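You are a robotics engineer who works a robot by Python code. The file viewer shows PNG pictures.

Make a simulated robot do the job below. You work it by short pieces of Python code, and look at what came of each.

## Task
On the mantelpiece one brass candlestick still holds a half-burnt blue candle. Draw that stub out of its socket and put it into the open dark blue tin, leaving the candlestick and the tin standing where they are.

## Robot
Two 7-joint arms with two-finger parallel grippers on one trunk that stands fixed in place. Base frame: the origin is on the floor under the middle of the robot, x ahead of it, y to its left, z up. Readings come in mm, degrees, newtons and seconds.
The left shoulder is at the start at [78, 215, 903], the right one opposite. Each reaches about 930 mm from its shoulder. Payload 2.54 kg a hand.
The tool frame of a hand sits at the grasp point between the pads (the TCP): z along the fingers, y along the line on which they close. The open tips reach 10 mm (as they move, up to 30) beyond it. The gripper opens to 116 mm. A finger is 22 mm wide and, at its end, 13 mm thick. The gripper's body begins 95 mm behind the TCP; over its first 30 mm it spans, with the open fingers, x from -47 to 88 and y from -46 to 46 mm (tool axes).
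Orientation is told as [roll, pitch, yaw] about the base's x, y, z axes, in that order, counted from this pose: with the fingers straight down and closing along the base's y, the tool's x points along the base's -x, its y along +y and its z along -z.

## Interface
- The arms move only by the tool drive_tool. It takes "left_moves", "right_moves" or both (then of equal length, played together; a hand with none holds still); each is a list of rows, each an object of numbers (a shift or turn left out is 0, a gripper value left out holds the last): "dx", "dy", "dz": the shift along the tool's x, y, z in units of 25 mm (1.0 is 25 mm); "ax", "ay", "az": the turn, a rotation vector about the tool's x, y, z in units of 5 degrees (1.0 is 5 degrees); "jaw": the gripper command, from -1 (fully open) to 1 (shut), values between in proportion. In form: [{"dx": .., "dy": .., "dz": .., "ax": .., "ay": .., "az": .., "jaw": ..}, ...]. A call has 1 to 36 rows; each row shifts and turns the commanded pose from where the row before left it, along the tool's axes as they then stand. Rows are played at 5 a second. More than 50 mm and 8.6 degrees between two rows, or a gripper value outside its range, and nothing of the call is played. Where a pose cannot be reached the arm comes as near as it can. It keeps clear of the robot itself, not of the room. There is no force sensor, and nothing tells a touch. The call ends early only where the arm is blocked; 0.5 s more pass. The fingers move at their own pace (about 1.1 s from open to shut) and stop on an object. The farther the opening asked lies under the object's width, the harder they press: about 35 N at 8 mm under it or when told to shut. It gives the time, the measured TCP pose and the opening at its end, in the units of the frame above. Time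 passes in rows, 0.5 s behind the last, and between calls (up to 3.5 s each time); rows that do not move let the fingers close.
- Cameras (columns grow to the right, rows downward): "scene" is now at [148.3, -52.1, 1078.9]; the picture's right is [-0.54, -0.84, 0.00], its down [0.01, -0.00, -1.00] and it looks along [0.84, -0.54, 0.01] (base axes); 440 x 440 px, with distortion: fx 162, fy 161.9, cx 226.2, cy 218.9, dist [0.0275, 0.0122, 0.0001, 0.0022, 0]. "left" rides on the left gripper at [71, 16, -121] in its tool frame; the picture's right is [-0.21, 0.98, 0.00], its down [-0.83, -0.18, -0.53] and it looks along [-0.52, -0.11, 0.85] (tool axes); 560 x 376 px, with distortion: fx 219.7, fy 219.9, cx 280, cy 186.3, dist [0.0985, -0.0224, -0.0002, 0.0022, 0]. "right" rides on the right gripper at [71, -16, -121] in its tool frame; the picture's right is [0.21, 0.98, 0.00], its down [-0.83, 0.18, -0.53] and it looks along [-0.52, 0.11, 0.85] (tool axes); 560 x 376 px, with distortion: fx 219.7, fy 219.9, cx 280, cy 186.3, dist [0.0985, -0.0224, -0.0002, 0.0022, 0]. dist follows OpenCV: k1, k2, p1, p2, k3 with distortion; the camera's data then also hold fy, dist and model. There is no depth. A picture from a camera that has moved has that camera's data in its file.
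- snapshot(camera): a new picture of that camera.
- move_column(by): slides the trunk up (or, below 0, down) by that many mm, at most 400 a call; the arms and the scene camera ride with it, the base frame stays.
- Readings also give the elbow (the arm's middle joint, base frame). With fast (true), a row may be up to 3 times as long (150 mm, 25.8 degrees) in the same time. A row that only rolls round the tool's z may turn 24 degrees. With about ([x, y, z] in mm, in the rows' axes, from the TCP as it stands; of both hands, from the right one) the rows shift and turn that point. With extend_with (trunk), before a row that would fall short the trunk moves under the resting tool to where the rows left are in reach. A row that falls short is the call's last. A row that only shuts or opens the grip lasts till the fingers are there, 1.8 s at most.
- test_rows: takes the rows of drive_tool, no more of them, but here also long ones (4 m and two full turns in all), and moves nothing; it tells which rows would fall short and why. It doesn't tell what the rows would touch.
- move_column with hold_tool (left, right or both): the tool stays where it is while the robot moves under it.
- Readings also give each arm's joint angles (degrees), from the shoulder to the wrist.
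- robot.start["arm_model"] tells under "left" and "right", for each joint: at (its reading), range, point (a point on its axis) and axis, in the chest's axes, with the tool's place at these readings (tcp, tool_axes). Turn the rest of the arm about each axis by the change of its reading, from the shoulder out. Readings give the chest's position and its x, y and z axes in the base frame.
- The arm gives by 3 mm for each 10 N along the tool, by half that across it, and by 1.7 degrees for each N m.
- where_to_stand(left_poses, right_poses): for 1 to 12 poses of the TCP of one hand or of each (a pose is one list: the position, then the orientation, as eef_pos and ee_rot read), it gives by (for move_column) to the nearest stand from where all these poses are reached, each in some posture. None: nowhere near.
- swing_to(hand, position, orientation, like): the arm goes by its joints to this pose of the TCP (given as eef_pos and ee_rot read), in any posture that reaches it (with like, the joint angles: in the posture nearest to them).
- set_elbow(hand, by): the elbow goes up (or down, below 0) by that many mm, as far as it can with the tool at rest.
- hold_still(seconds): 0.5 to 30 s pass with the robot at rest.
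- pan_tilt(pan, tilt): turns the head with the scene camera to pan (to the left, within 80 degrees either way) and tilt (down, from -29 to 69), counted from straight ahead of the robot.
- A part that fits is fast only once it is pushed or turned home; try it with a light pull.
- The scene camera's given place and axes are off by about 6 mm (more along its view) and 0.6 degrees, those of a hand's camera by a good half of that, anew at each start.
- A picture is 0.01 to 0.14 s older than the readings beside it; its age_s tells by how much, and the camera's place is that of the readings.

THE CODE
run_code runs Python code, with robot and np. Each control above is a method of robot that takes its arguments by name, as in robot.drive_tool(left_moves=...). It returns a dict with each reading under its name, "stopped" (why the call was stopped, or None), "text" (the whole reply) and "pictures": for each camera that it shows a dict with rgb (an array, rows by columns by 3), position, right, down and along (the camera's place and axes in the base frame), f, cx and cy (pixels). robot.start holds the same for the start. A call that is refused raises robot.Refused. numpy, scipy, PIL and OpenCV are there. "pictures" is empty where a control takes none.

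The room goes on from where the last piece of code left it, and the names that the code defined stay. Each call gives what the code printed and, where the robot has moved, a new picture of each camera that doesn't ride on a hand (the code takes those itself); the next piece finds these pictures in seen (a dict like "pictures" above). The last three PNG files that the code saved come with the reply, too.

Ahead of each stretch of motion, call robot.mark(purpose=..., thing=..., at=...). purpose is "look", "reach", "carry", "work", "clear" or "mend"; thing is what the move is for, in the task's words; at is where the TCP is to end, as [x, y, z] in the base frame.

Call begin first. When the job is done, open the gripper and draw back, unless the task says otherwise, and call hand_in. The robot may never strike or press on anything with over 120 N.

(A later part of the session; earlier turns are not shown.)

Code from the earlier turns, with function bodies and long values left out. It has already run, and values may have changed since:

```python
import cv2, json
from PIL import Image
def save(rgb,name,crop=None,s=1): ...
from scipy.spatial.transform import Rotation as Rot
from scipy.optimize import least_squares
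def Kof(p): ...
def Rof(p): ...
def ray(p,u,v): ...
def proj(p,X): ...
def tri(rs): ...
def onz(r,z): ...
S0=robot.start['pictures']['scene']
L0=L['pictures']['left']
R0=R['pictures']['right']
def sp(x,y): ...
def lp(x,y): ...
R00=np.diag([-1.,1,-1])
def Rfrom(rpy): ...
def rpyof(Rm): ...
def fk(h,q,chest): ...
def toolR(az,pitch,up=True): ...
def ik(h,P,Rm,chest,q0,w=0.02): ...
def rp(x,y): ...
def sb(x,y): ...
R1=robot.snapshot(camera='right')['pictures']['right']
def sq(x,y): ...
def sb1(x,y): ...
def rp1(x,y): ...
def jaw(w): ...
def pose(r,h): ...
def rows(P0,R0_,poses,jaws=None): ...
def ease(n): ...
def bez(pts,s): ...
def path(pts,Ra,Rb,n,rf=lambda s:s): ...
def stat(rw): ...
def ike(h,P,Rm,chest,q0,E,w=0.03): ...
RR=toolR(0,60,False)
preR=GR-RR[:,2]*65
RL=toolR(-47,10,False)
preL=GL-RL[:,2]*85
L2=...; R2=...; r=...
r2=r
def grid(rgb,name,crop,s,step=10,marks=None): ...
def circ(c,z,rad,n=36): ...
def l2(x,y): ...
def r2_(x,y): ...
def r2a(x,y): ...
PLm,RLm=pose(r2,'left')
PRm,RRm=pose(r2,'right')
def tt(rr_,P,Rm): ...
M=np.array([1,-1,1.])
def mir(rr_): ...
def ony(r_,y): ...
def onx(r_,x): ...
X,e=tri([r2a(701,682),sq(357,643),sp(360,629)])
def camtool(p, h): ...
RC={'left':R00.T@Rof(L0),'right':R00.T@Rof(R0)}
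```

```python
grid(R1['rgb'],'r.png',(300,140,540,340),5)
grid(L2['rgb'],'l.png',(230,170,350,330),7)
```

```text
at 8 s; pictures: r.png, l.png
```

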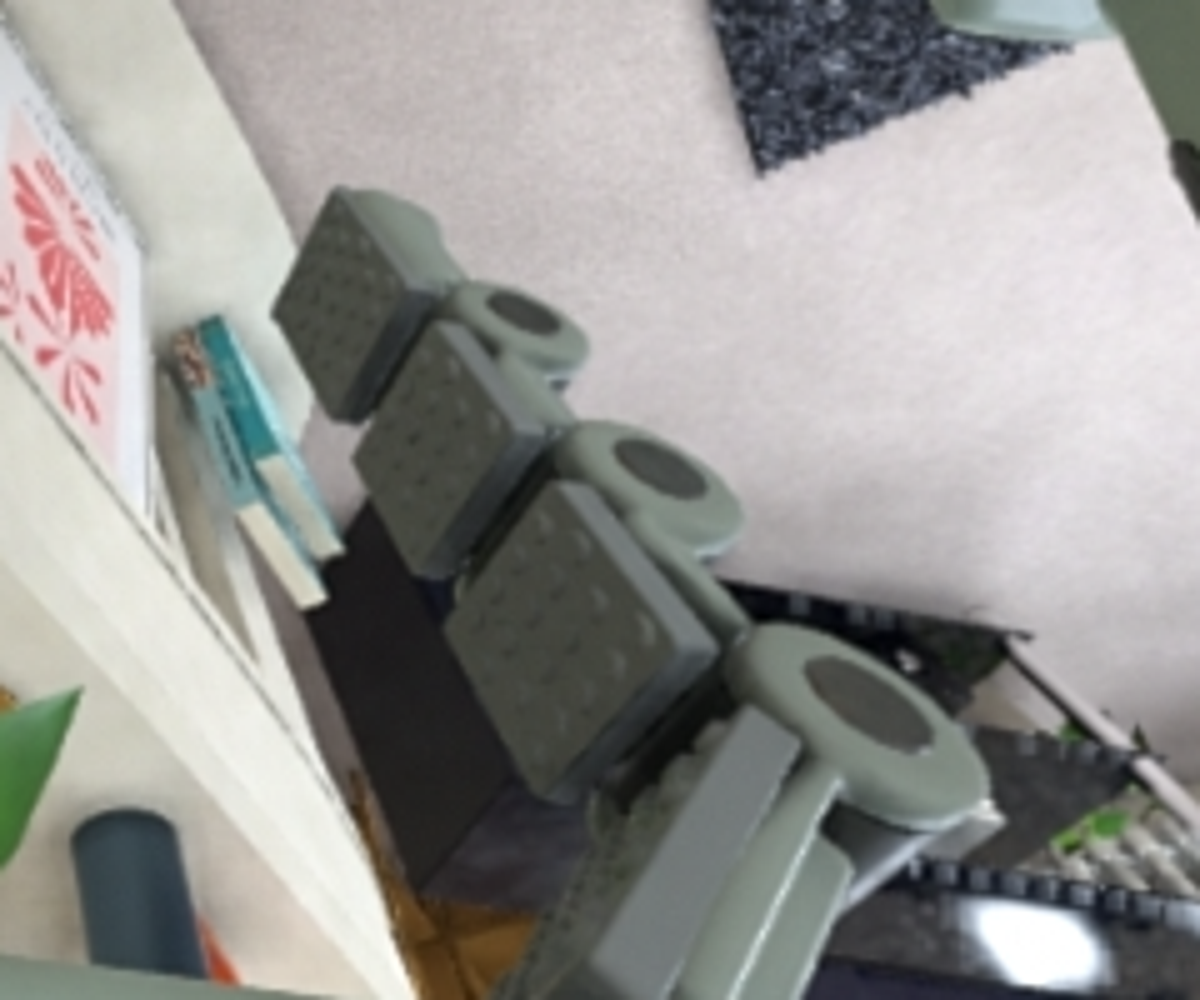

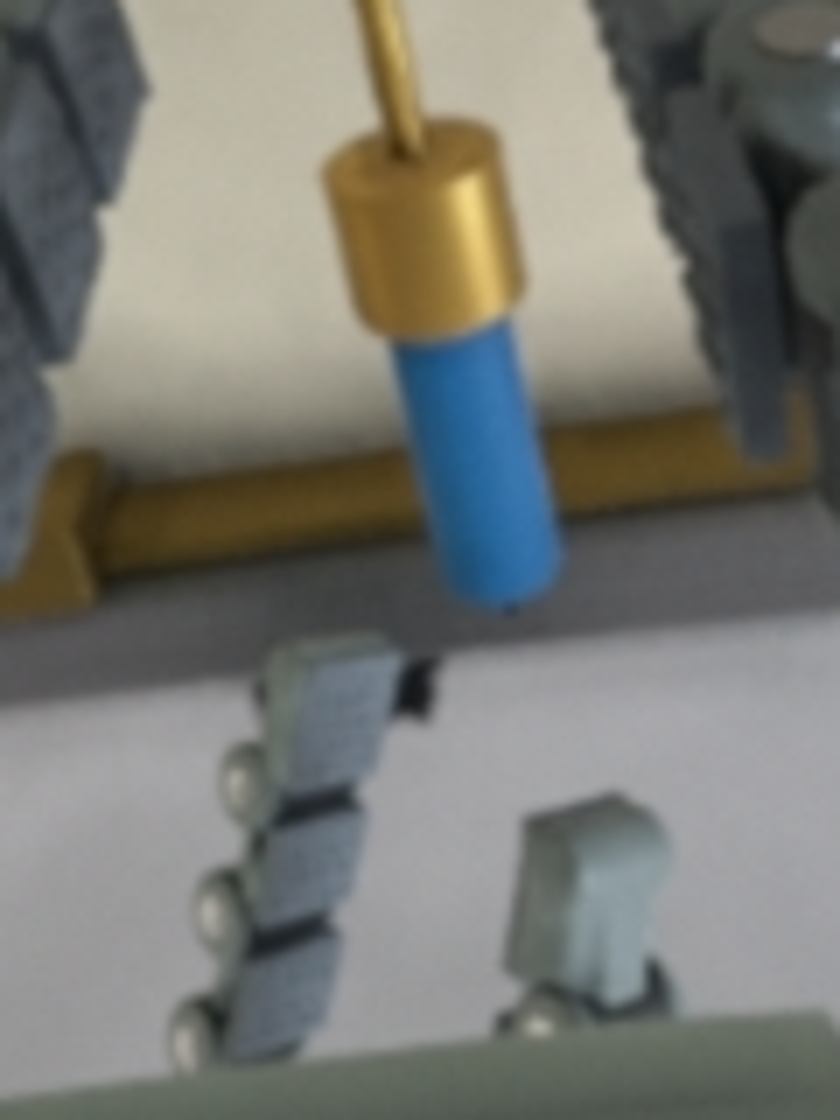

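```python
def px(c,s,x,y): return np.array([c[0]+x/s-.5,c[1]+y/s-.5])
fobs=[] # cam, state, feature, side, pixel
def addf(cam,st,side,c,lst):
    for k,a in enumerate(lst):
        if a: fobs.append((cam,st,k,side,px(c,5,*a)))
addf('left',0,-1,(50,130),[(535,372),(407,521),(216,746),(718,253),(778,372),(718,474),(645,350)])
addf('left',0,1,(320,120),[(444,186),(596,306),(848,500),(232,130),(232,272),(303,368),(313,212)])
addf('right',0,-1,(0,120),[(712,167),(539,289),(256,490),(940,106),(940,255),(864,350),(850,187)])
addf('right',0,1,(300,140),[(523,311),(661,468),(870,704),(337,187),(271,315),(332,418),(407,290)])
addf('left',1,-1,(170,130),[(243,245),(185,350),(103,499),(362,146),(406,266),(379,346),(328,217)])
addf('left',1,1,(170,130),[(823,126),(877,219),(955,356),(701,78)])
addf('right',1,-1,(160,60),[(299,457),(240,556),(150,693),(429,407)])
addf('right',1,1,(160,60),[(905,579),(963,689),(1050,843),(778,483),(737,604),(762,688),(812,560)])
def cproj(p,pos,Rm,X):
    c=(np.atleast_2d(X)-pos)@Rm;x=c[:,0]/c[:,2];y=c[:,1]/c[:,2];r2=x*x+y*y;k1,k2,p1,p2,k3=p['dist']
    d=1+k1*r2+k2*r2**2
    return np.c_[p['f']*(x*d+2*p1*x*y+p2*(r2+2*x*x))+p['cx'],p['fy']*(y*d+p1*(r2+2*y*y)+2*p2*x*y)+p['cy']]
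def rv(v): return Rot.from_rotvec(np.radians(v)).as_matrix()
def orth(A): u,_,v=np.linalg.svd(A);return u@v
RC={k:orth(v) for k,v in RC.items()}
def unpack(x):
    d={};d['left']=x[0:6];d['right']=x[6:12];d['scene']=x[12:18];d['hl']=x[18:24];d['hr']=x[24:30]
    d['caps']=x[30:39].reshape(3,3);d['pad']=x[39:43];d['dz']=x[43];d['C']=x[44:46];d['z']=x[46:49];d['T']=x[49:52];d['hl0']=x[52:55];d['zm']=x[55];return d
def feat(d,k,side,w,st):
    dz=0 if st==1 else d['dz']
    if k<3: c=d['caps'][k];return np.array([c[0],side*(w/2+c[1]),c[2]+dz])
    hw,zt,zr,oy=d['pad']
    xx,zz=[(hw,zt),(-hw,zt),(-hw,zr),(hw,zr)][k-3]
    return np.array([xx,side*(w/2+oy),zz+dz])
def ctool(d,h): return np.array([71,16 if h=='left' else -16,-121.])+d[h][:3], rv(d[h][3:])@RC[h]
def cworld(d,h,P,Rm):
    c,Rc=ctool(d,h);return P+Rm@c,Rm@Rc
def res(x):
    d=unpack(x);o=[]
    for h in('left','right'): o+=list(d[h][:3]/2.5)+list(d[h][3:]/.3)
    o+=list(d['scene'][:3]/5)+list(d['scene'][3:]/.5)
    for h in('hl','hr'): o+=list(d[h][:3]/.7)+list(d[h][3:]/.15)
    o+=list(d['hl0']/1.);o+=[(d['pad'][0]-10.7)/.4,d['pad'][3]/.4]
    for cam,st,k,side,u in fobs:
        c,Rc=ctool(d,cam);o+=list((cproj(L0,c,Rc,feat(d,k,side,116 if st==0 else 50,st))[0]-u)/(0.3 if k<3 else .7))
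    HL=(preL+d['hl'][:3],rv(d['hl'][3:])@RL);HR=(preR+d['hr'][:3],rv(d['hr'][3:])@RR)
    cl=cworld(d,'left',*HL);cr=cworld(d,'right',*HR);cl0=cworld(d,'left',np.array([466.8,214.4,1144.6])+d['hl0'],R00)
    s0=(S0['position']+d['scene'][:3],rv(d['scene'][3:])@Rof(S0));s1=(S0['position']+[0,0,145]+d['scene'][:3],rv(d['scene'][3:])@Rof(S0))
    W=[np.r_[d['C'],z] for z in d['z']]
    def ob(p,c,X,u,s): o.extend((cproj(p,c[0],c[1],X)[0]-u)/s)
    for X,a,b in [(W[0],(725,108),(723,123)),(W[1],(726,250),(724,263)),(W[2],(726,319),(724,333)),(d['T'],(360,629),(357,643)),(np.r_[d['C'],d['zm']+4],(723,826),(721,843)),(np.r_[d['T'][:2],d['zm']],(360,830),(356,848))]:
        ob(S0,s0,X,px((150,140),9,*a),.35);ob(S0,s1,X,px((150,180),9,*b),.35)
    ob(L0,cl,W[0],px((230,170),7,504,566),.6);ob(L0,cl,W[1],px((230,170),7,441,286),.7);ob(L0,cl,W[2],px((230,170),7,412,161),.5)
    ob(L0,cr,W[0],px((160,60),5,562,480),.3);ob(L0,cr,W[1],px((250,0),7,208,762),.7);ob(L0,cr,d['T'],px((250,0),7,701,682),.4)
    ob(L0,cl0,np.r_[d['T'][:2],d['zm']],px((0,250),7,280,450),2)
    for k,side,a in [(0,-1,(241,782)),(1,-1,(215,911)),(2,-1,(192,1040)),(0,1,(541,1022))]:
        ob(L0,cl,HR[0]+HR[1]@feat(d,k,side,50,1),px((230,170),7,*a),.7)
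    for k,u in [(0,px((250,0),7,885,447)),(1,px((0,0),2,810,109)),(2,px((0,0),2,874,88))]:
        ob(L0,cr,HL[0]+HL[1]@(feat(d,k,1,50,1)*[-1,1,1]),u,.8)
    return np.array(o)
x0=np.r_[np.zeros(30),12,11,0,12,11,-24,12,11,-47,11,24,0,0,-14,614,-375,1319,1265,1238,697,-256,1115,0,0,0,1036]
sol=least_squares(res,x0);D=unpack(sol.x)
sd=unpack(np.sqrt(np.diag(np.linalg.inv(sol.jac.T@sol.jac))))
with np.printoptions(precision=2):
    for k in D: print(k,D[k],'+-',sd[k])
print(np.sqrt(np.mean(sol.fun**2)),sol.fun[-52:])
```

```text
left [ 2.58  1.9  -2.99  0.18  0.11  0.06] +- [0.44 0.27 1.18 0.08 0.16 0.07]
right [-0.29  0.73  0.34 -0.48 -0.08 -0.06] +- [0.43 0.27 1.19 0.08 0.16 0.07]
scene [ 1.08 -3.65  1.73 -0.2  -0.   -0.07] +- [2.52 3.23 3.22 0.2  0.27 0.35]
hl [ 0.37  0.2  -0.27 -0.16  0.06  0.05] +- [0.56 0.6  0.61 0.13 0.13 0.14]
hr [-0.35 -0.18  0.4   0.02  0.   -0.05] +- [0.56 0.6  0.61 0.12 0.14 0.14]
caps [[ 11.26  13.09   2.15]
 [ 11.43  13.58 -22.34]
 [ 11.38  14.29 -46.43]] +- [[0.3  0.16 1.07]
 [0.33 0.16 1.09]
 [0.36 0.16 1.09]]
pad [10.45 27.68  4.22  0.77] +- [0.11 1.16 1.13 0.19]
dz -19.265596501480534 +- 0.1424419493803777
C [ 614.96 -374.3 ] +- [0.81 0.63]
z [1319.52 1264.11 1239.86] +- [0.9  0.95 0.92]
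T [ 694.69 -256.89 1118.67] +- [1.43 0.95 1.35]
hl0 [-0.08  0.1  -0.34] +- [0.97 0.98 0.95]
zm 1039.218801607093 +- 1.4205435023972017
0.8556695777263132 [ 0.4  0.2  0.5  0.5 -0.2  0.9  0.   1.4 -0.3 -1.1 -0.  -0.9 -0.3 -0.3 -0.  -0.4  0.2 -0.7  0.6 -0.6 -0.6  0.8 -0.2  0.1 -0.7  0.2 -0.   1.1 -0.1 -1.   0.6
  0.3 -0.6  0.6 -0.6 -0.5  0.2 -0.9  0.8 -1.2  0.4 -0.7 -0.4 -0.5  2.1  2.9 -0.3  0.8  0.2  0.6  1.8  0.1]
at 8 s; pictures: none, as the robot has not moved
```

```python
C=D['C'].copy();T=D['T'].copy()
GL=np.r_[C,1180]-17*RL[:,2]-D['hl'][:3];GR=np.r_[C,1309]-18*RR[:,2]-D['hr'][:3]
print(GL,GR,RL.T@(GL-preL),RR.T@(GR-preR))
n=7
pl=path([preL,GL-RL[:,2]*25,GL],RL,RL,n);pr=path([preR,GR-RR[:,2]*20,GR],RR,RR,n)
rl=rows(preL,RL,pl,[jaw(50-24*s) for s in ease(n)]);rr=rows(preR,RR,pr,[jaw(50-14*s) for s in ease(n)])
robot.mark(purpose="reach",thing="blue candle stub (right hand) and candlestick stem (left hand)",at=[float(v) for v in GR])
r=robot.drive_tool(left_moves=rl,right_moves=rr);print(r['text'])
cmd={'left':(GL,RL),'right':(GR,RR)}
def snaps():
    return [robot.snapshot(camera=c)['pictures'][c] for c in('left','right','scene')]
L3,R3,S3=snaps()
def hp(h): 
    k='hl' if h=='left' else 'hr';return cmd[h][0]+D[k][:3],rv(D[k][3:])@cmd[h][1]
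def wproj(h,X): return cproj(L0,*cworld(D,h,*hp(h)),X)
def tproj(h,X): return cproj(L0,*ctool(D,h),X)
def ov(h,w):
    m=[(u,(255,0,0)) for u in wproj(h,np.vstack([circ(C,D['z'][0],10,18),circ(C,D['z'][1],14.5,18),circ(C,D['z'][2],14.5,18),[np.r_[C,z] for z in range(1060,1240,15)]]))]
    m+=[(u,(0,255,0)) for u in tproj(h,[[x,0,18] for x in(-11,0,11)])]
    return m
grid(L3['rgb'],'l.png',(180,60,400,320),4,marks=ov('left',26));grid(R3['rgb'],'r.png',(180,20,400,260),4,marks=ov('right',36));grid(S3['rgb'],'b.png',(150,150,290,290),7)
```

```text
[ 603.2 -362.3 1183.2] [ 606.3 -374.1 1324.2] [-0.8 -2.7 70.9] [-2.5 -3.6 44.3]
time_s: 10.5
left_eef_pos: [603.3, -363.0, 1184.2]
left_ee_rot: [0.1, -79.9, -47.2]
left_width: 25.4
left_joint angles: [136.5, -13.5, -115.1, 73.3, -129.7, 21.8, -80.3]
left_elbow: [317.6, 115.6, 1284.9]
right_eef_pos: [606.0, -374.3, 1324.3]
right_ee_rot: [0.0, -30.0, -0.2]
right_width: 36.4
right_joint angles: [141.4, -8.1, 94.7, 45.4, 73.5, 103.6, 141.7]
right_elbow: [297.8, -185.4, 1321.0]
left joints allow a turn about the tool's z of: [50.0, -320.0]
right joints allow a turn about the tool's z of: [30.0, -320.0]
trunk travel left (down, up): [-285.0, 4.0]
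chest position: [47.8, -2.4, 1048.6]
chest axes: [[1.0, 0.0, 0.0], [0.0, 1.0, 0.0], [0.0, 0.0, 1.0]]
head pan, tilt: [-33.0, -0.4]
at 10 s; pictures: scene, l.png, r.png, b.png
```

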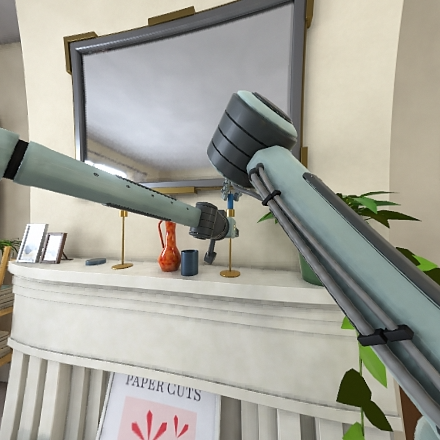

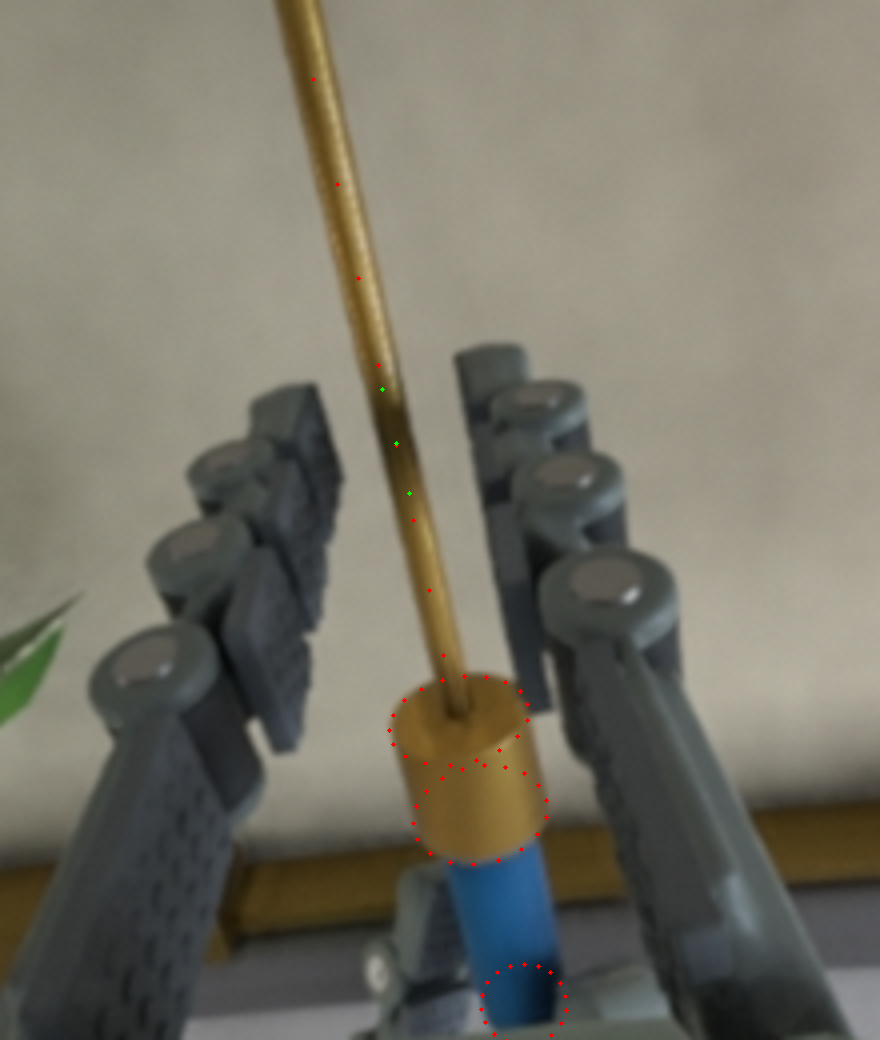

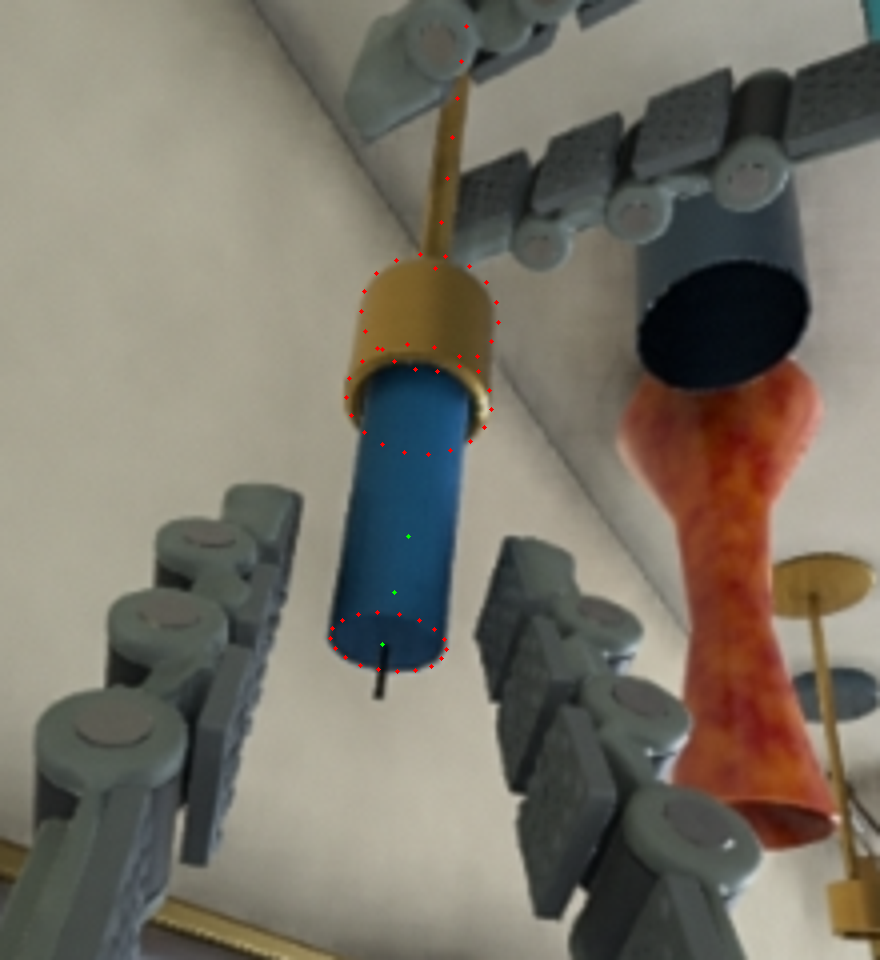

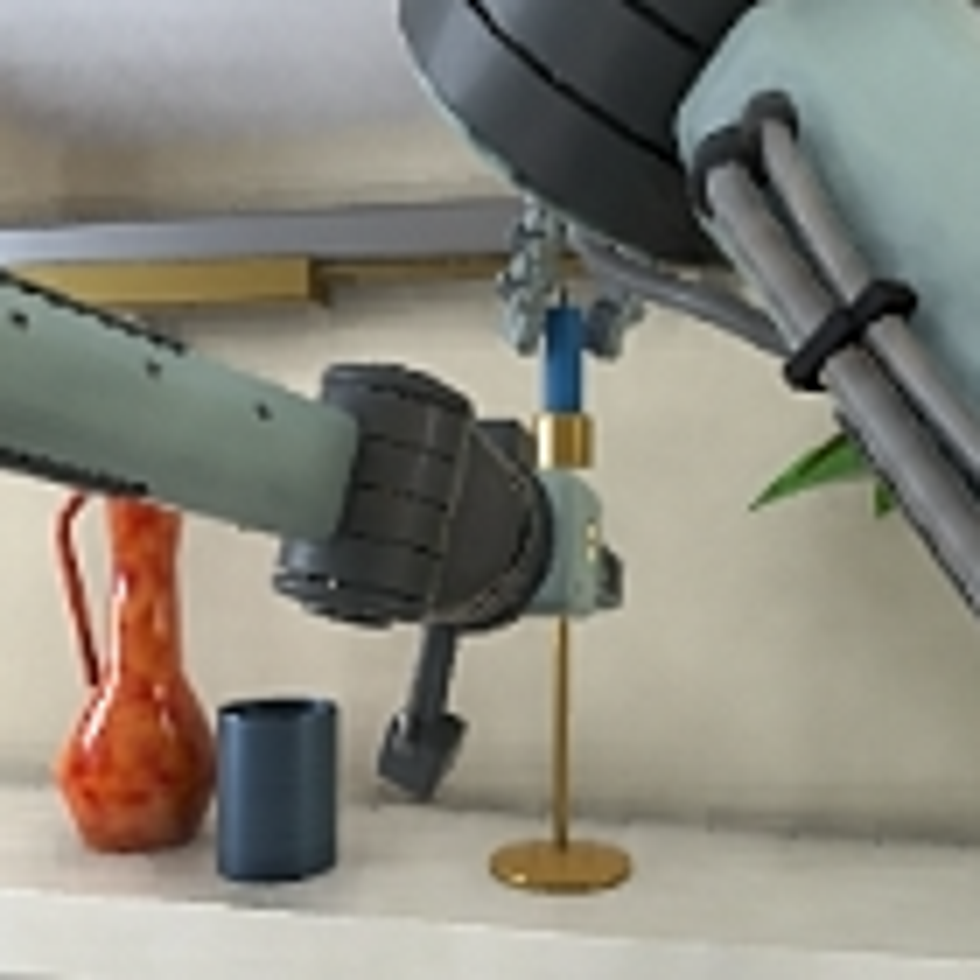

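```python
robot.mark(purpose="reach",thing="candlestick stem and blue candle stub (close both grips)",at=[float(v) for v in GR])
r=robot.drive_tool(left_moves=[{'jaw':jaw(12)},{'jaw':1.0},{'jaw':1.0}],right_moves=[{'jaw':jaw(30)},{'jaw':jaw(24)},{'jaw':jaw(11)}]);print(r['text'])
L4,R4,S4=snaps()
grid(L4['rgb'],'l.png',(180,60,400,320),4,marks=ov('left',26));grid(R4['rgb'],'r.png',(180,20,400,260),4,marks=ov('right',36));grid(S4['rgb'],'b.png',(150,150,290,290),7)
```

```text
time_s: 11.8
left_eef_pos: [603.5, -363.0, 1184.1]
left_ee_rot: [0.0, -79.9, -47.1]
left_width: 6.5
left_joint angles: [136.5, -13.5, -115.1, 73.2, -129.7, 21.8, -80.4]
left_elbow: [317.6, 115.6, 1284.9]
right_eef_pos: [606.2, -374.2, 1324.2]
right_ee_rot: [0.0, -30.0, -0.2]
right_width: 20.9
right_joint angles: [141.4, -8.1, 94.7, 45.4, 73.5, 103.6, 141.7]
right_elbow: [297.8, -185.4, 1321.0]
left joints allow a turn about the tool's z of: [50.0, -320.0]
right joints allow a turn about the tool's z of: [30.0, -320.0]
trunk travel left (down, up): [-285.0, 4.0]
chest position: [47.8, -2.4, 1048.6]
chest axes: [[1.0, 0.0, -0.0001], [0.0, 1.0, 0.0], [0.0001, 0.0, 1.0]]
head pan, tilt: [-33.0, -0.4]
at 12 s; pictures: scene, l.png, r.png, b.png
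```

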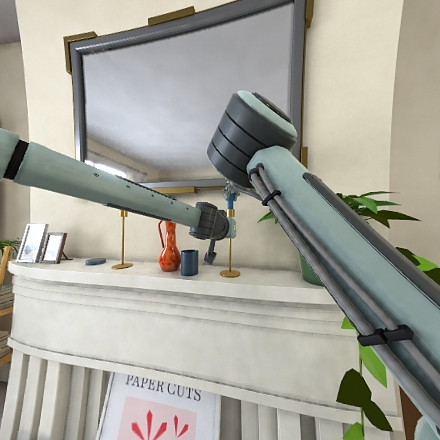

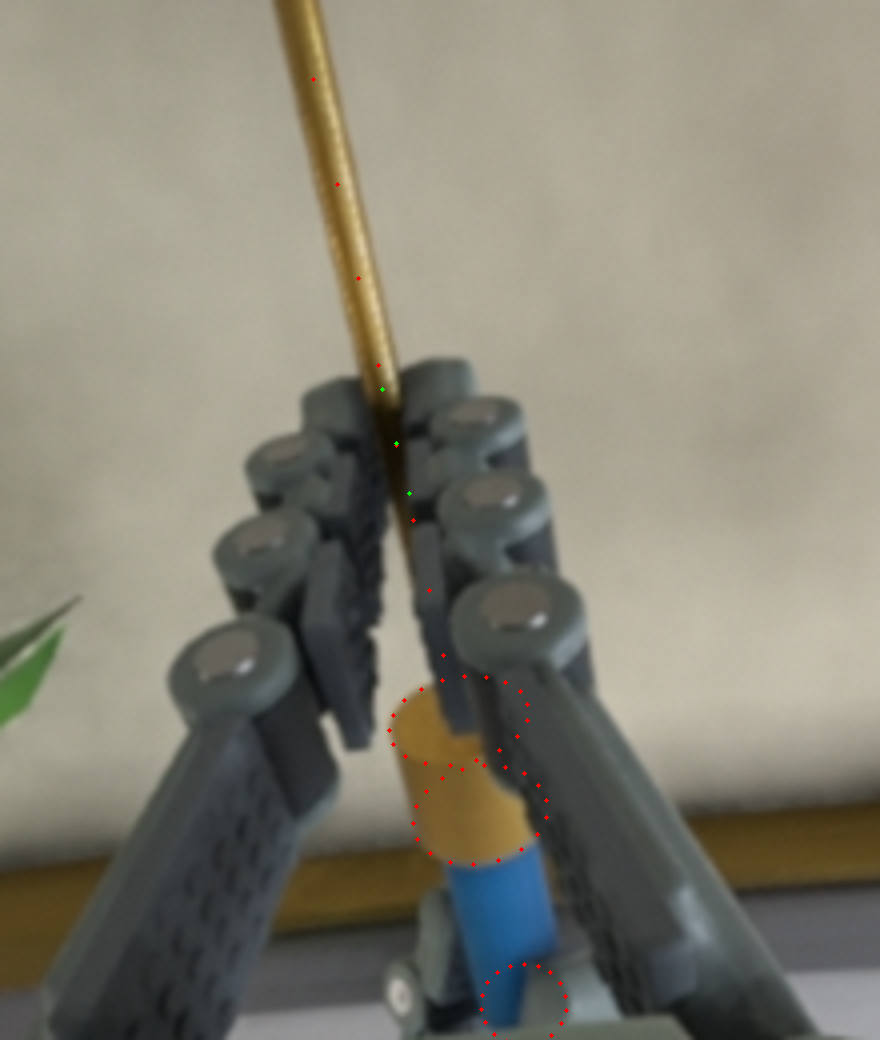

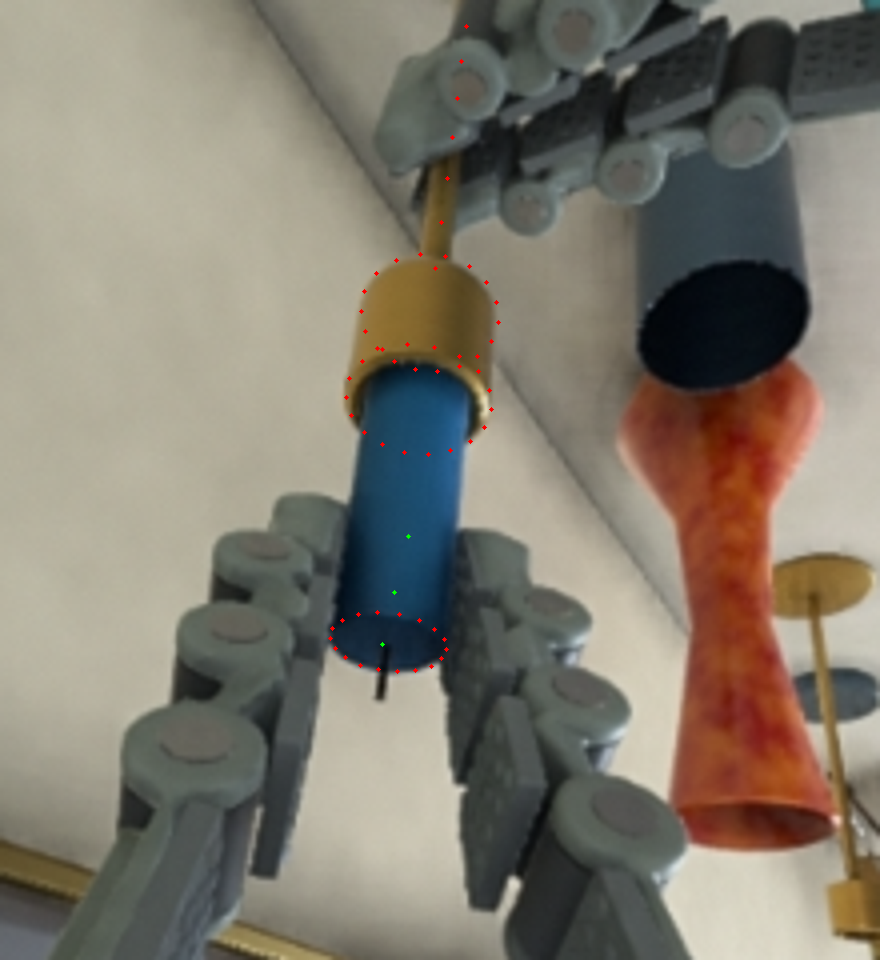

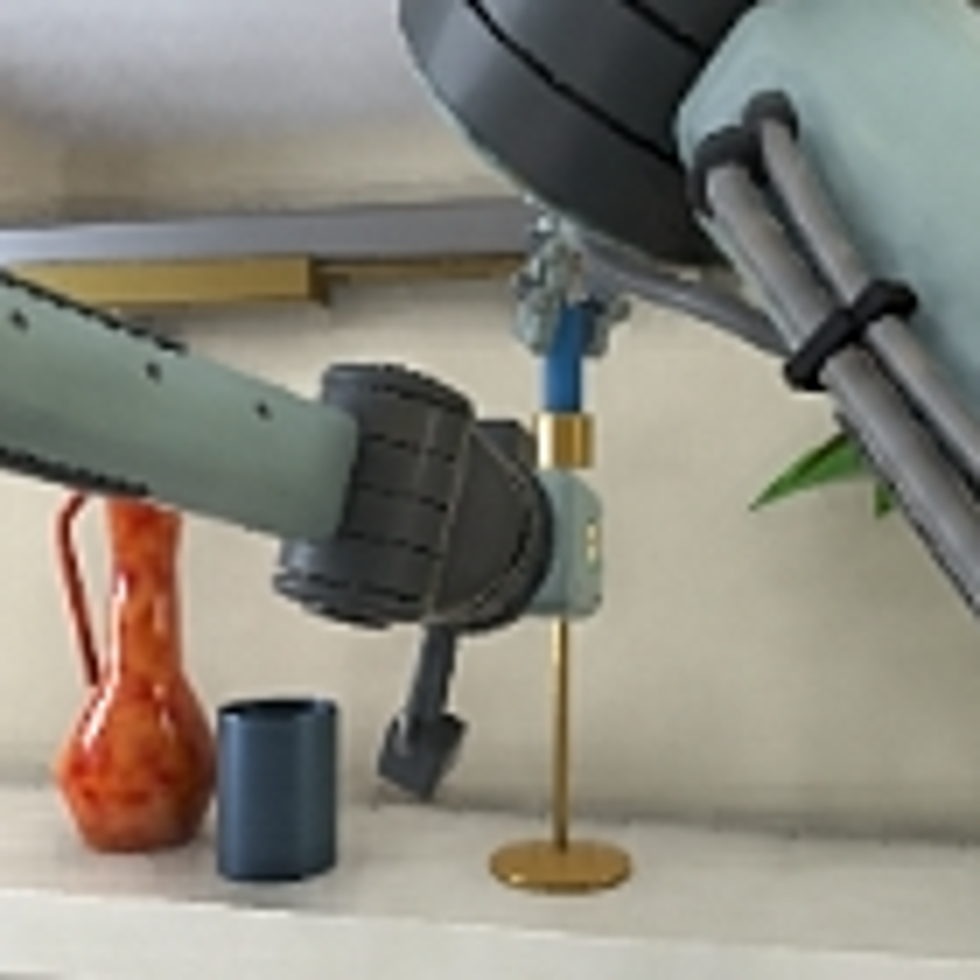

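```python
UP=GR+[0,0,34]
pr=path([GR,UP],RR,RR,10);rr=rows(GR,RR,pr)
t=robot.test_rows(right_moves=rr)['text'];print(t)
if t.strip()=='every row is in reach':
    robot.mark(purpose="work",thing="draw the blue candle stub out of its socket",at=[float(v) for v in UP])
    r=robot.drive_tool(right_moves=rr);print(r['text'])
    cmd['right']=(UP,RR)
    L5,R5,S5=snaps()
    grid(L5['rgb'],'l.png',(180,60,400,340),4,marks=ov('left',26));grid(R5['rgb'],'r.png',(180,20,400,260),4,marks=ov('right',36));grid(S5['rgb'],'b.png',(150,150,290,290),7)
```

```text
every row is in reach
time_s: 14.0
left_eef_pos: [603.4, -362.9, 1184.1]
left_ee_rot: [-0.1, -79.9, -47.1]
left_width: 6.5
left_joint angles: [136.5, -13.5, -115.1, 73.3, -129.7, 21.8, -80.3]
left_elbow: [317.6, 115.6, 1284.9]
right_eef_pos: [606.0, -373.4, 1357.5]
right_ee_rot: [0.0, -30.0, -0.2]
right_width: 11.4
right_joint angles: [142.7, -1.0, 94.9, 29.6, 74.5, 107.4, 150.0]
right_elbow: [291.7, -229.4, 1324.5]
right joints allow a turn about the tool's z of: [20.0, -320.0]
trunk travel left (down, up): [-285.0, 4.0]
chest position: [47.8, -2.4, 1048.5]
chest axes: [[1.0, 0.0, 0.0], [0.0, 1.0, -0.0001], [0.0, 0.0001, 1.0]]
head pan, tilt: [-33.0, -0.4]
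at 14 s; pictures: scene, l.png, r.png, b.png
```

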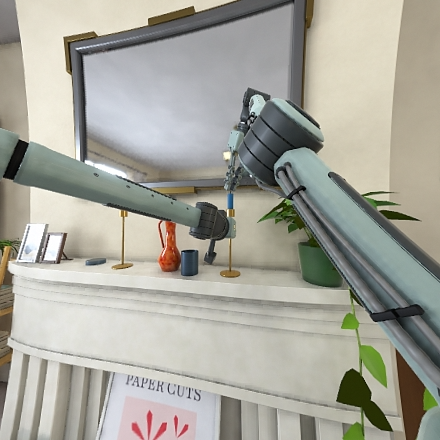

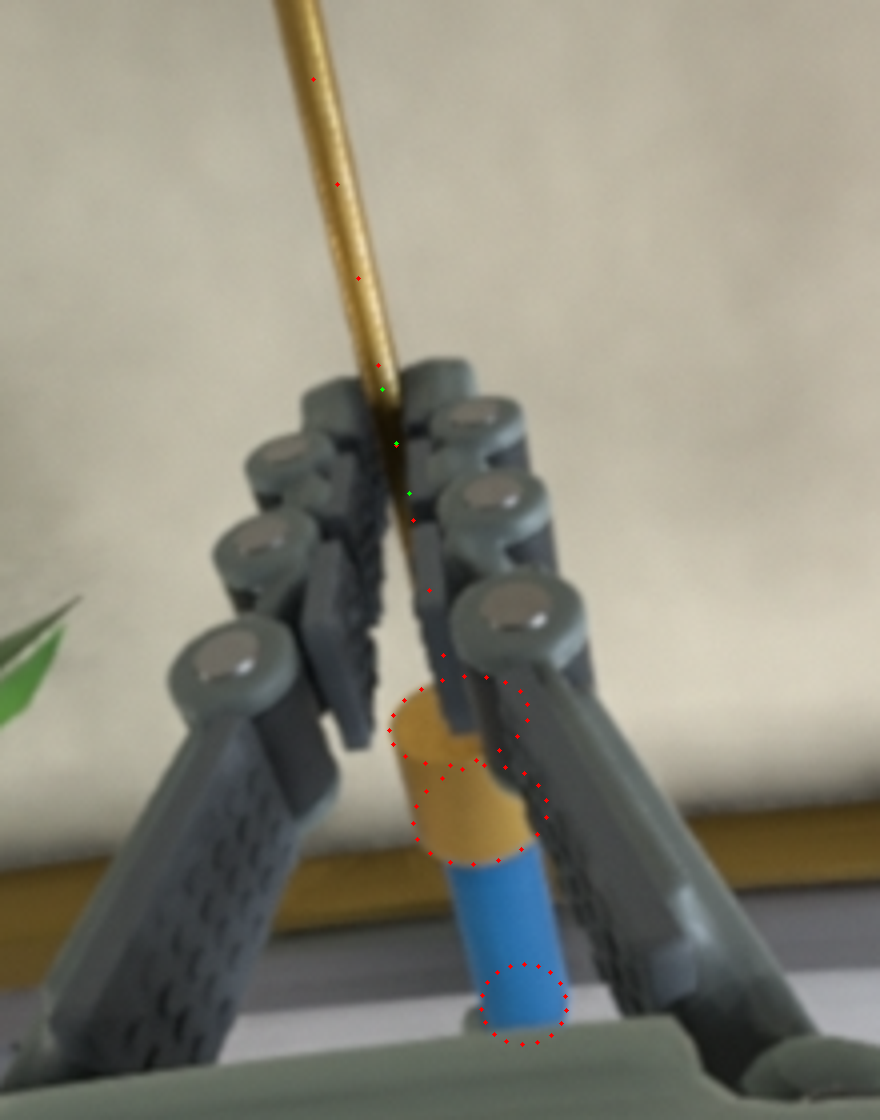

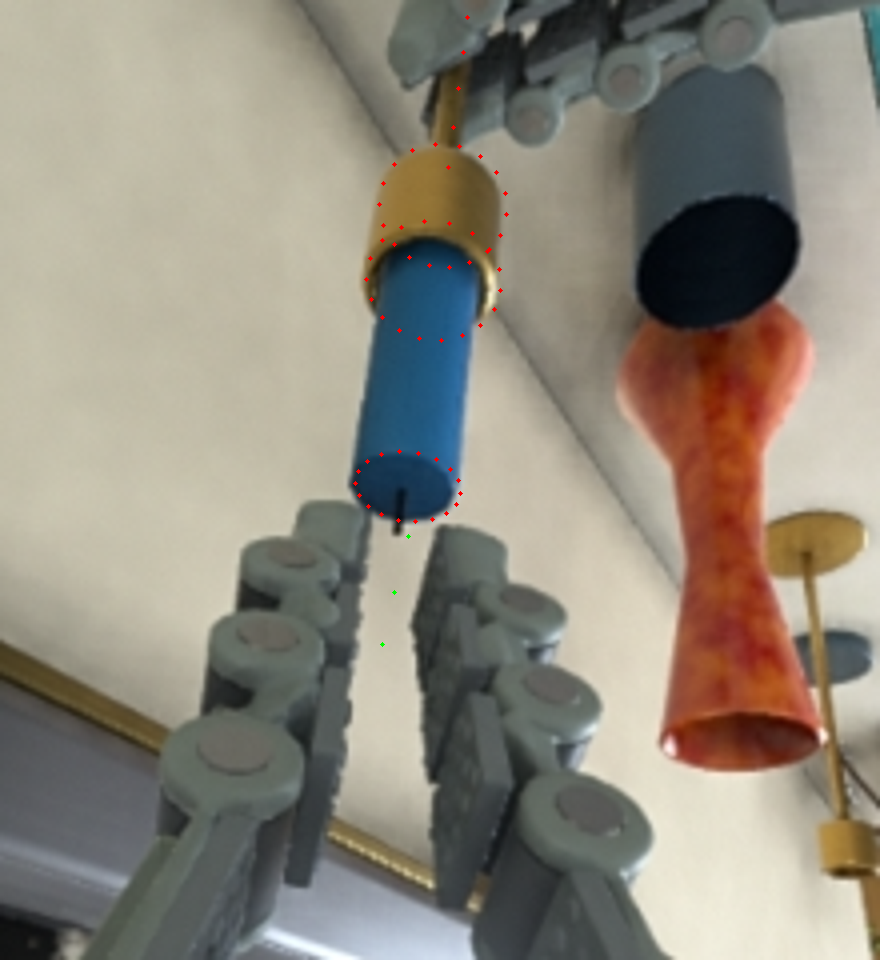

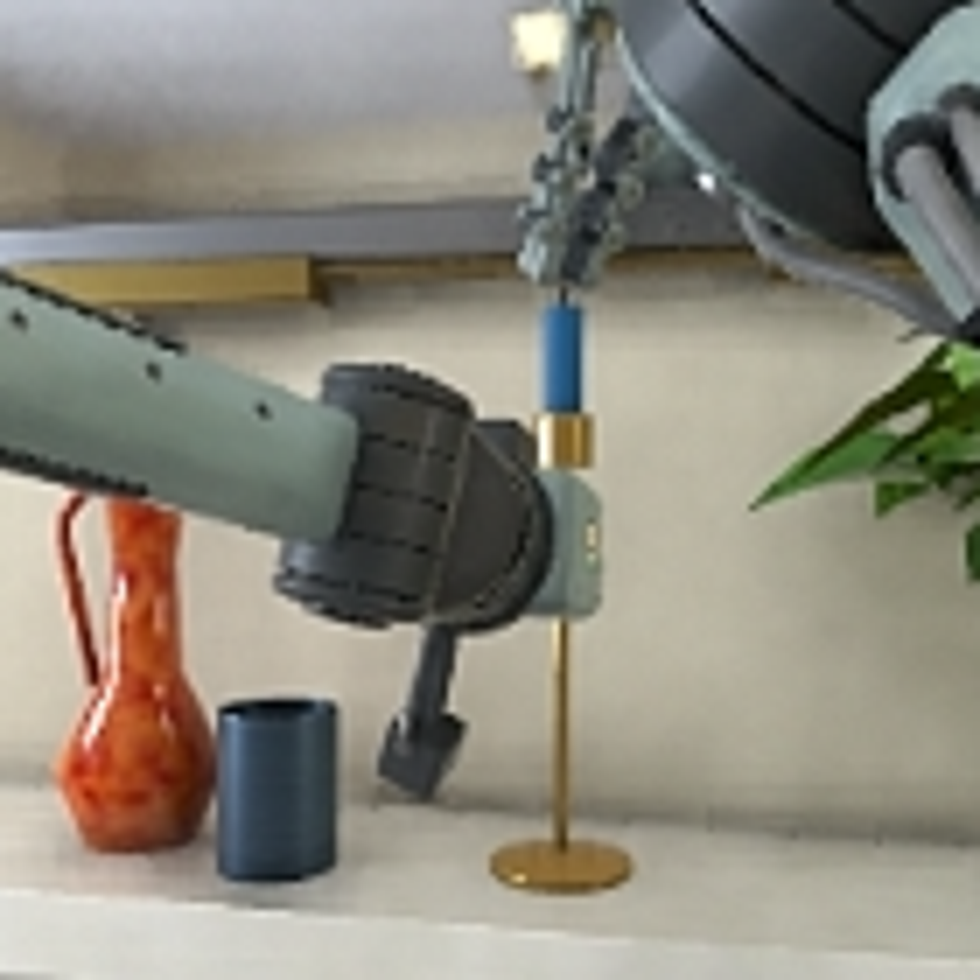

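```python
def tray(h,u):
    c,Rc=ctool(D,h)
    x=cv2.undistortPointsIter(np.array([[u]],float),Kof(L0),np.array(L0['dist'],float),None,None,(3,100,1e-10))[0,0]
    d=Rc@np.array([x[0],x[1],1]);return c,d/np.linalg.norm(d)
def wray(h,u,Pp=None):
    P,Rm=Pp or hp(h);c,d=tray(h,u);return P+Rm@c,Rm@d
for nm,h,c,lst in [('R3 w36.4','right',(180,20),[(210,536),(165,610),(114,722),(599,612),(641,698),(701,823)]),('R4 w20.9','right',(180,20),[(265,546),(238,625),(196,740),(549,603),(579,688),(622,809)]),('R5 w11.4','right',(180,20),[(292,553),(267,634),(235,752),(521,599),(547,684),(590,806)]),('L3 w25.4','left',(180,60),[(224,458),(190,541),(143,657),(537,397),(563,471),(604,580)]),('L4 w6.5','left',(180,60),[(280,450),(260,537),(225,654),(474,411),(491,490),(516,605)])]:
    print(nm,[onx(tray(h,px(c,4,*a)),11.35)[1:] for a in lst])
# candle width from the blue mask in R3
def linedist(r_,c):
    o,d=r_;nn=np.array([-d[1],d[0]]);nn/=np.linalg.norm(nn);return nn@(o[:2]-c), o[2]+d[2]*((c-o[:2])@d[:2])/(d[:2]@d[:2])
HP3=(GR+D['hr'][:3],RR)
for img,Pp in((R3,HP3),(R5,hp('right'))):
    a=img['rgb'].astype(float);b=a[...,2]-a[...,0]
    for v in (range(135,175,8) if img is R3 else range(105,135,7)):
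        row=a[v,:,0];xs=np.where(b[v,250:310]>15)[0]+250;lo,hi=xs.min(),xs.max()
        def edge(i0,step):
            inner=row[i0-step*2];outer=row[i0+step*4];m=(inner+outer)/2;i=i0-step*2
            while row[i+step]<m:i+=step
            return i+step*(m-row[i])/(row[i+step]-row[i])
        e1,e2=edge(lo,-1),edge(hi,1)
        d1,z1=linedist(wray('right',(e1,v),Pp),C);d2,z2=linedist(wray('right',(e2,v),Pp),C)
        print(v,round(z1),round(abs(d1-d2),2),round((d1+d2)/2,2))
grid(R4['rgb'],'r.png',(230,100,340,210),9);grid(R5['rgb'],'a.png',(250,50,320,160),9)
```

```text
R3 w36.4 [array([-30.8,   2.2]), array([-32.3, -21.4]), array([-32.3, -45.6]), array([30.8,  2.4]), array([ 31.9, -21.4]), array([ 32.7, -45.9])]
R4 w20.9 [array([-22.6,   2.6]), array([-23. , -21.8]), array([-23.7, -46.4]), array([22.5,  2.2]), array([ 23. , -21.8]), array([ 23.5, -45.9])]
R5 w11.4 [array([-18.4,   2. ]), array([-19.2, -22.7]), array([-19.5, -47.3]), array([17.9,  1.7]), array([ 18.5, -22.3]), array([ 19.7, -46.3])]
L3 w25.4 [array([-26.2,   2.4]), array([-26.8, -21.4]), array([-27.3, -45.3]), array([25.3,  2.2]), array([ 25.9, -21.2]), array([ 26.7, -45.6])]
L4 w6.5 [array([-16.5,   1.4]), array([-16.2, -23.7]), array([-16.9, -47.4]), array([15.3,  1.7]), array([ 16. , -22.6]), array([ 16.8, -47.4])]
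135 1282 20.07 -0.31
143 1289 20.13 -0.22
151 1297 20.23 -0.29
159 1304 20.14 -0.22
167 1311 20.23 -0.25
105 1284 20.17 -0.8
112 1292 20.12 -0.82
119 1299 19.86 -0.78
126 1307 20.33 -0.85
133 1314 20.16 -0.7
at 14 s; pictures: r.png, a.png
```

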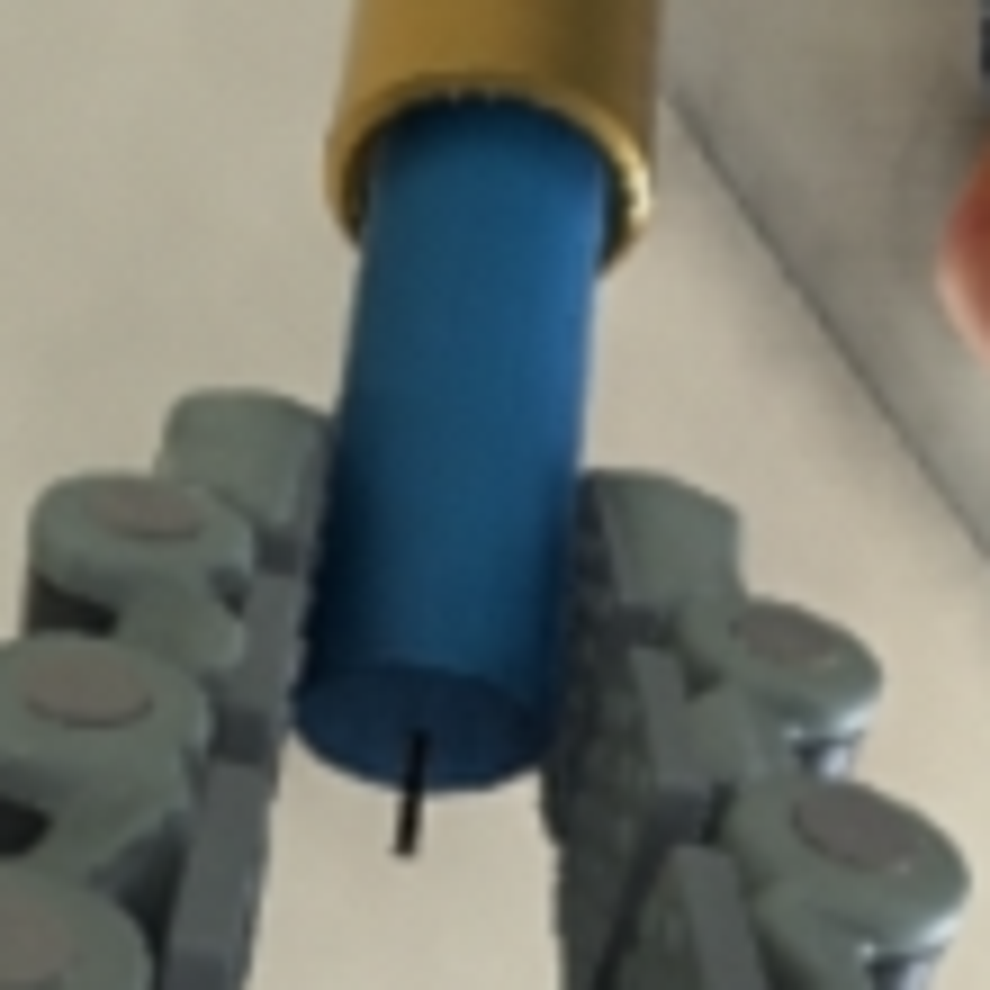

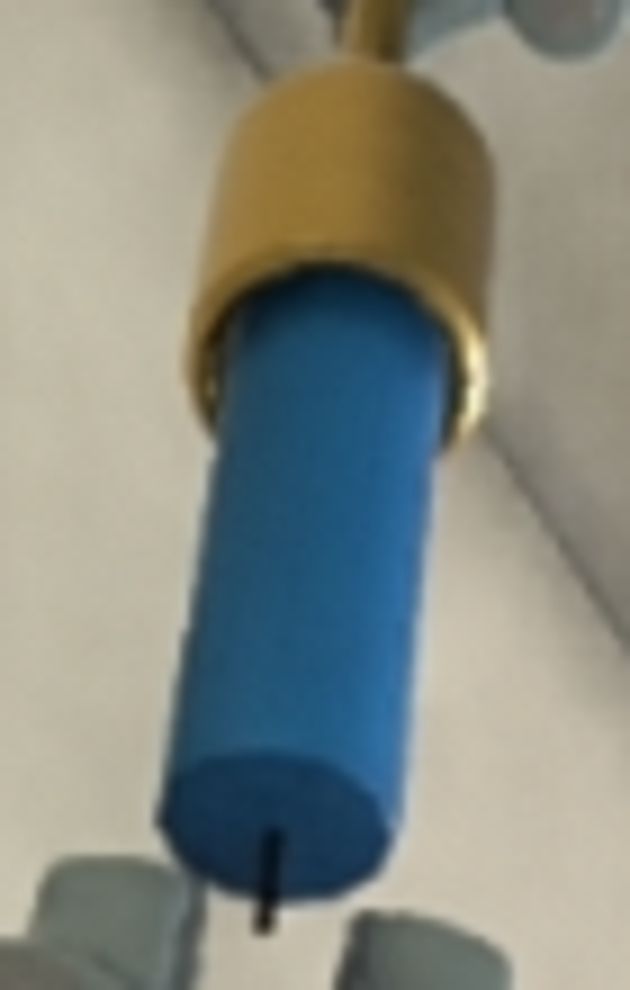

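```python
H=1294.
CP=np.r_[C+[0,-0.2],H]-D['hr'][:3]           # grip point on the candle axis
off=np.array([1.5,0,18])
G2=CP-RR@off
pr=[(UP,RR)]+path([UP,G2],RR,RR,6)
rr=rows(UP,RR,pr,[jaw(34)]+[None]*6)+[{'jaw':1.0}]
rr[0]={'jaw':jaw(34)}
robot.mark(purpose="mend",thing="blue candle stub (grip again, lower)",at=[float(v) for v in G2])
r=robot.drive_tool(right_moves=rr);cmd['right']=(G2,RR)
def show(r): print({k:r[k] for k in('time_s','stopped','left_eef_pos','left_ee_rot','left_width','right_eef_pos','right_ee_rot','right_width')})
show(r);print(G2)
L6,R6,S6=snaps()
grid(L6['rgb'],'l.png',(180,60,400,340),4,marks=ov('left',26));grid(R6['rgb'],'r.png',(180,20,400,260),4,marks=ov('right',36));grid(S6['rgb'],'b.png',(150,150,290,290),7)
```

```text
{'time_s': 17.1, 'stopped': None, 'left_eef_pos': [603.4, -363.0, 1184.0], 'left_ee_rot': [-0.1, -79.9, -47.1], 'left_width': 6.5, 'right_eef_pos': [607.3, -374.8, 1310.6], 'right_ee_rot': [0.0, -30.0, -0.2], 'right_width': 20.6}
[ 607.6 -374.3 1309.9]
at 17 s; pictures: scene, l.png, r.png, b.png
```

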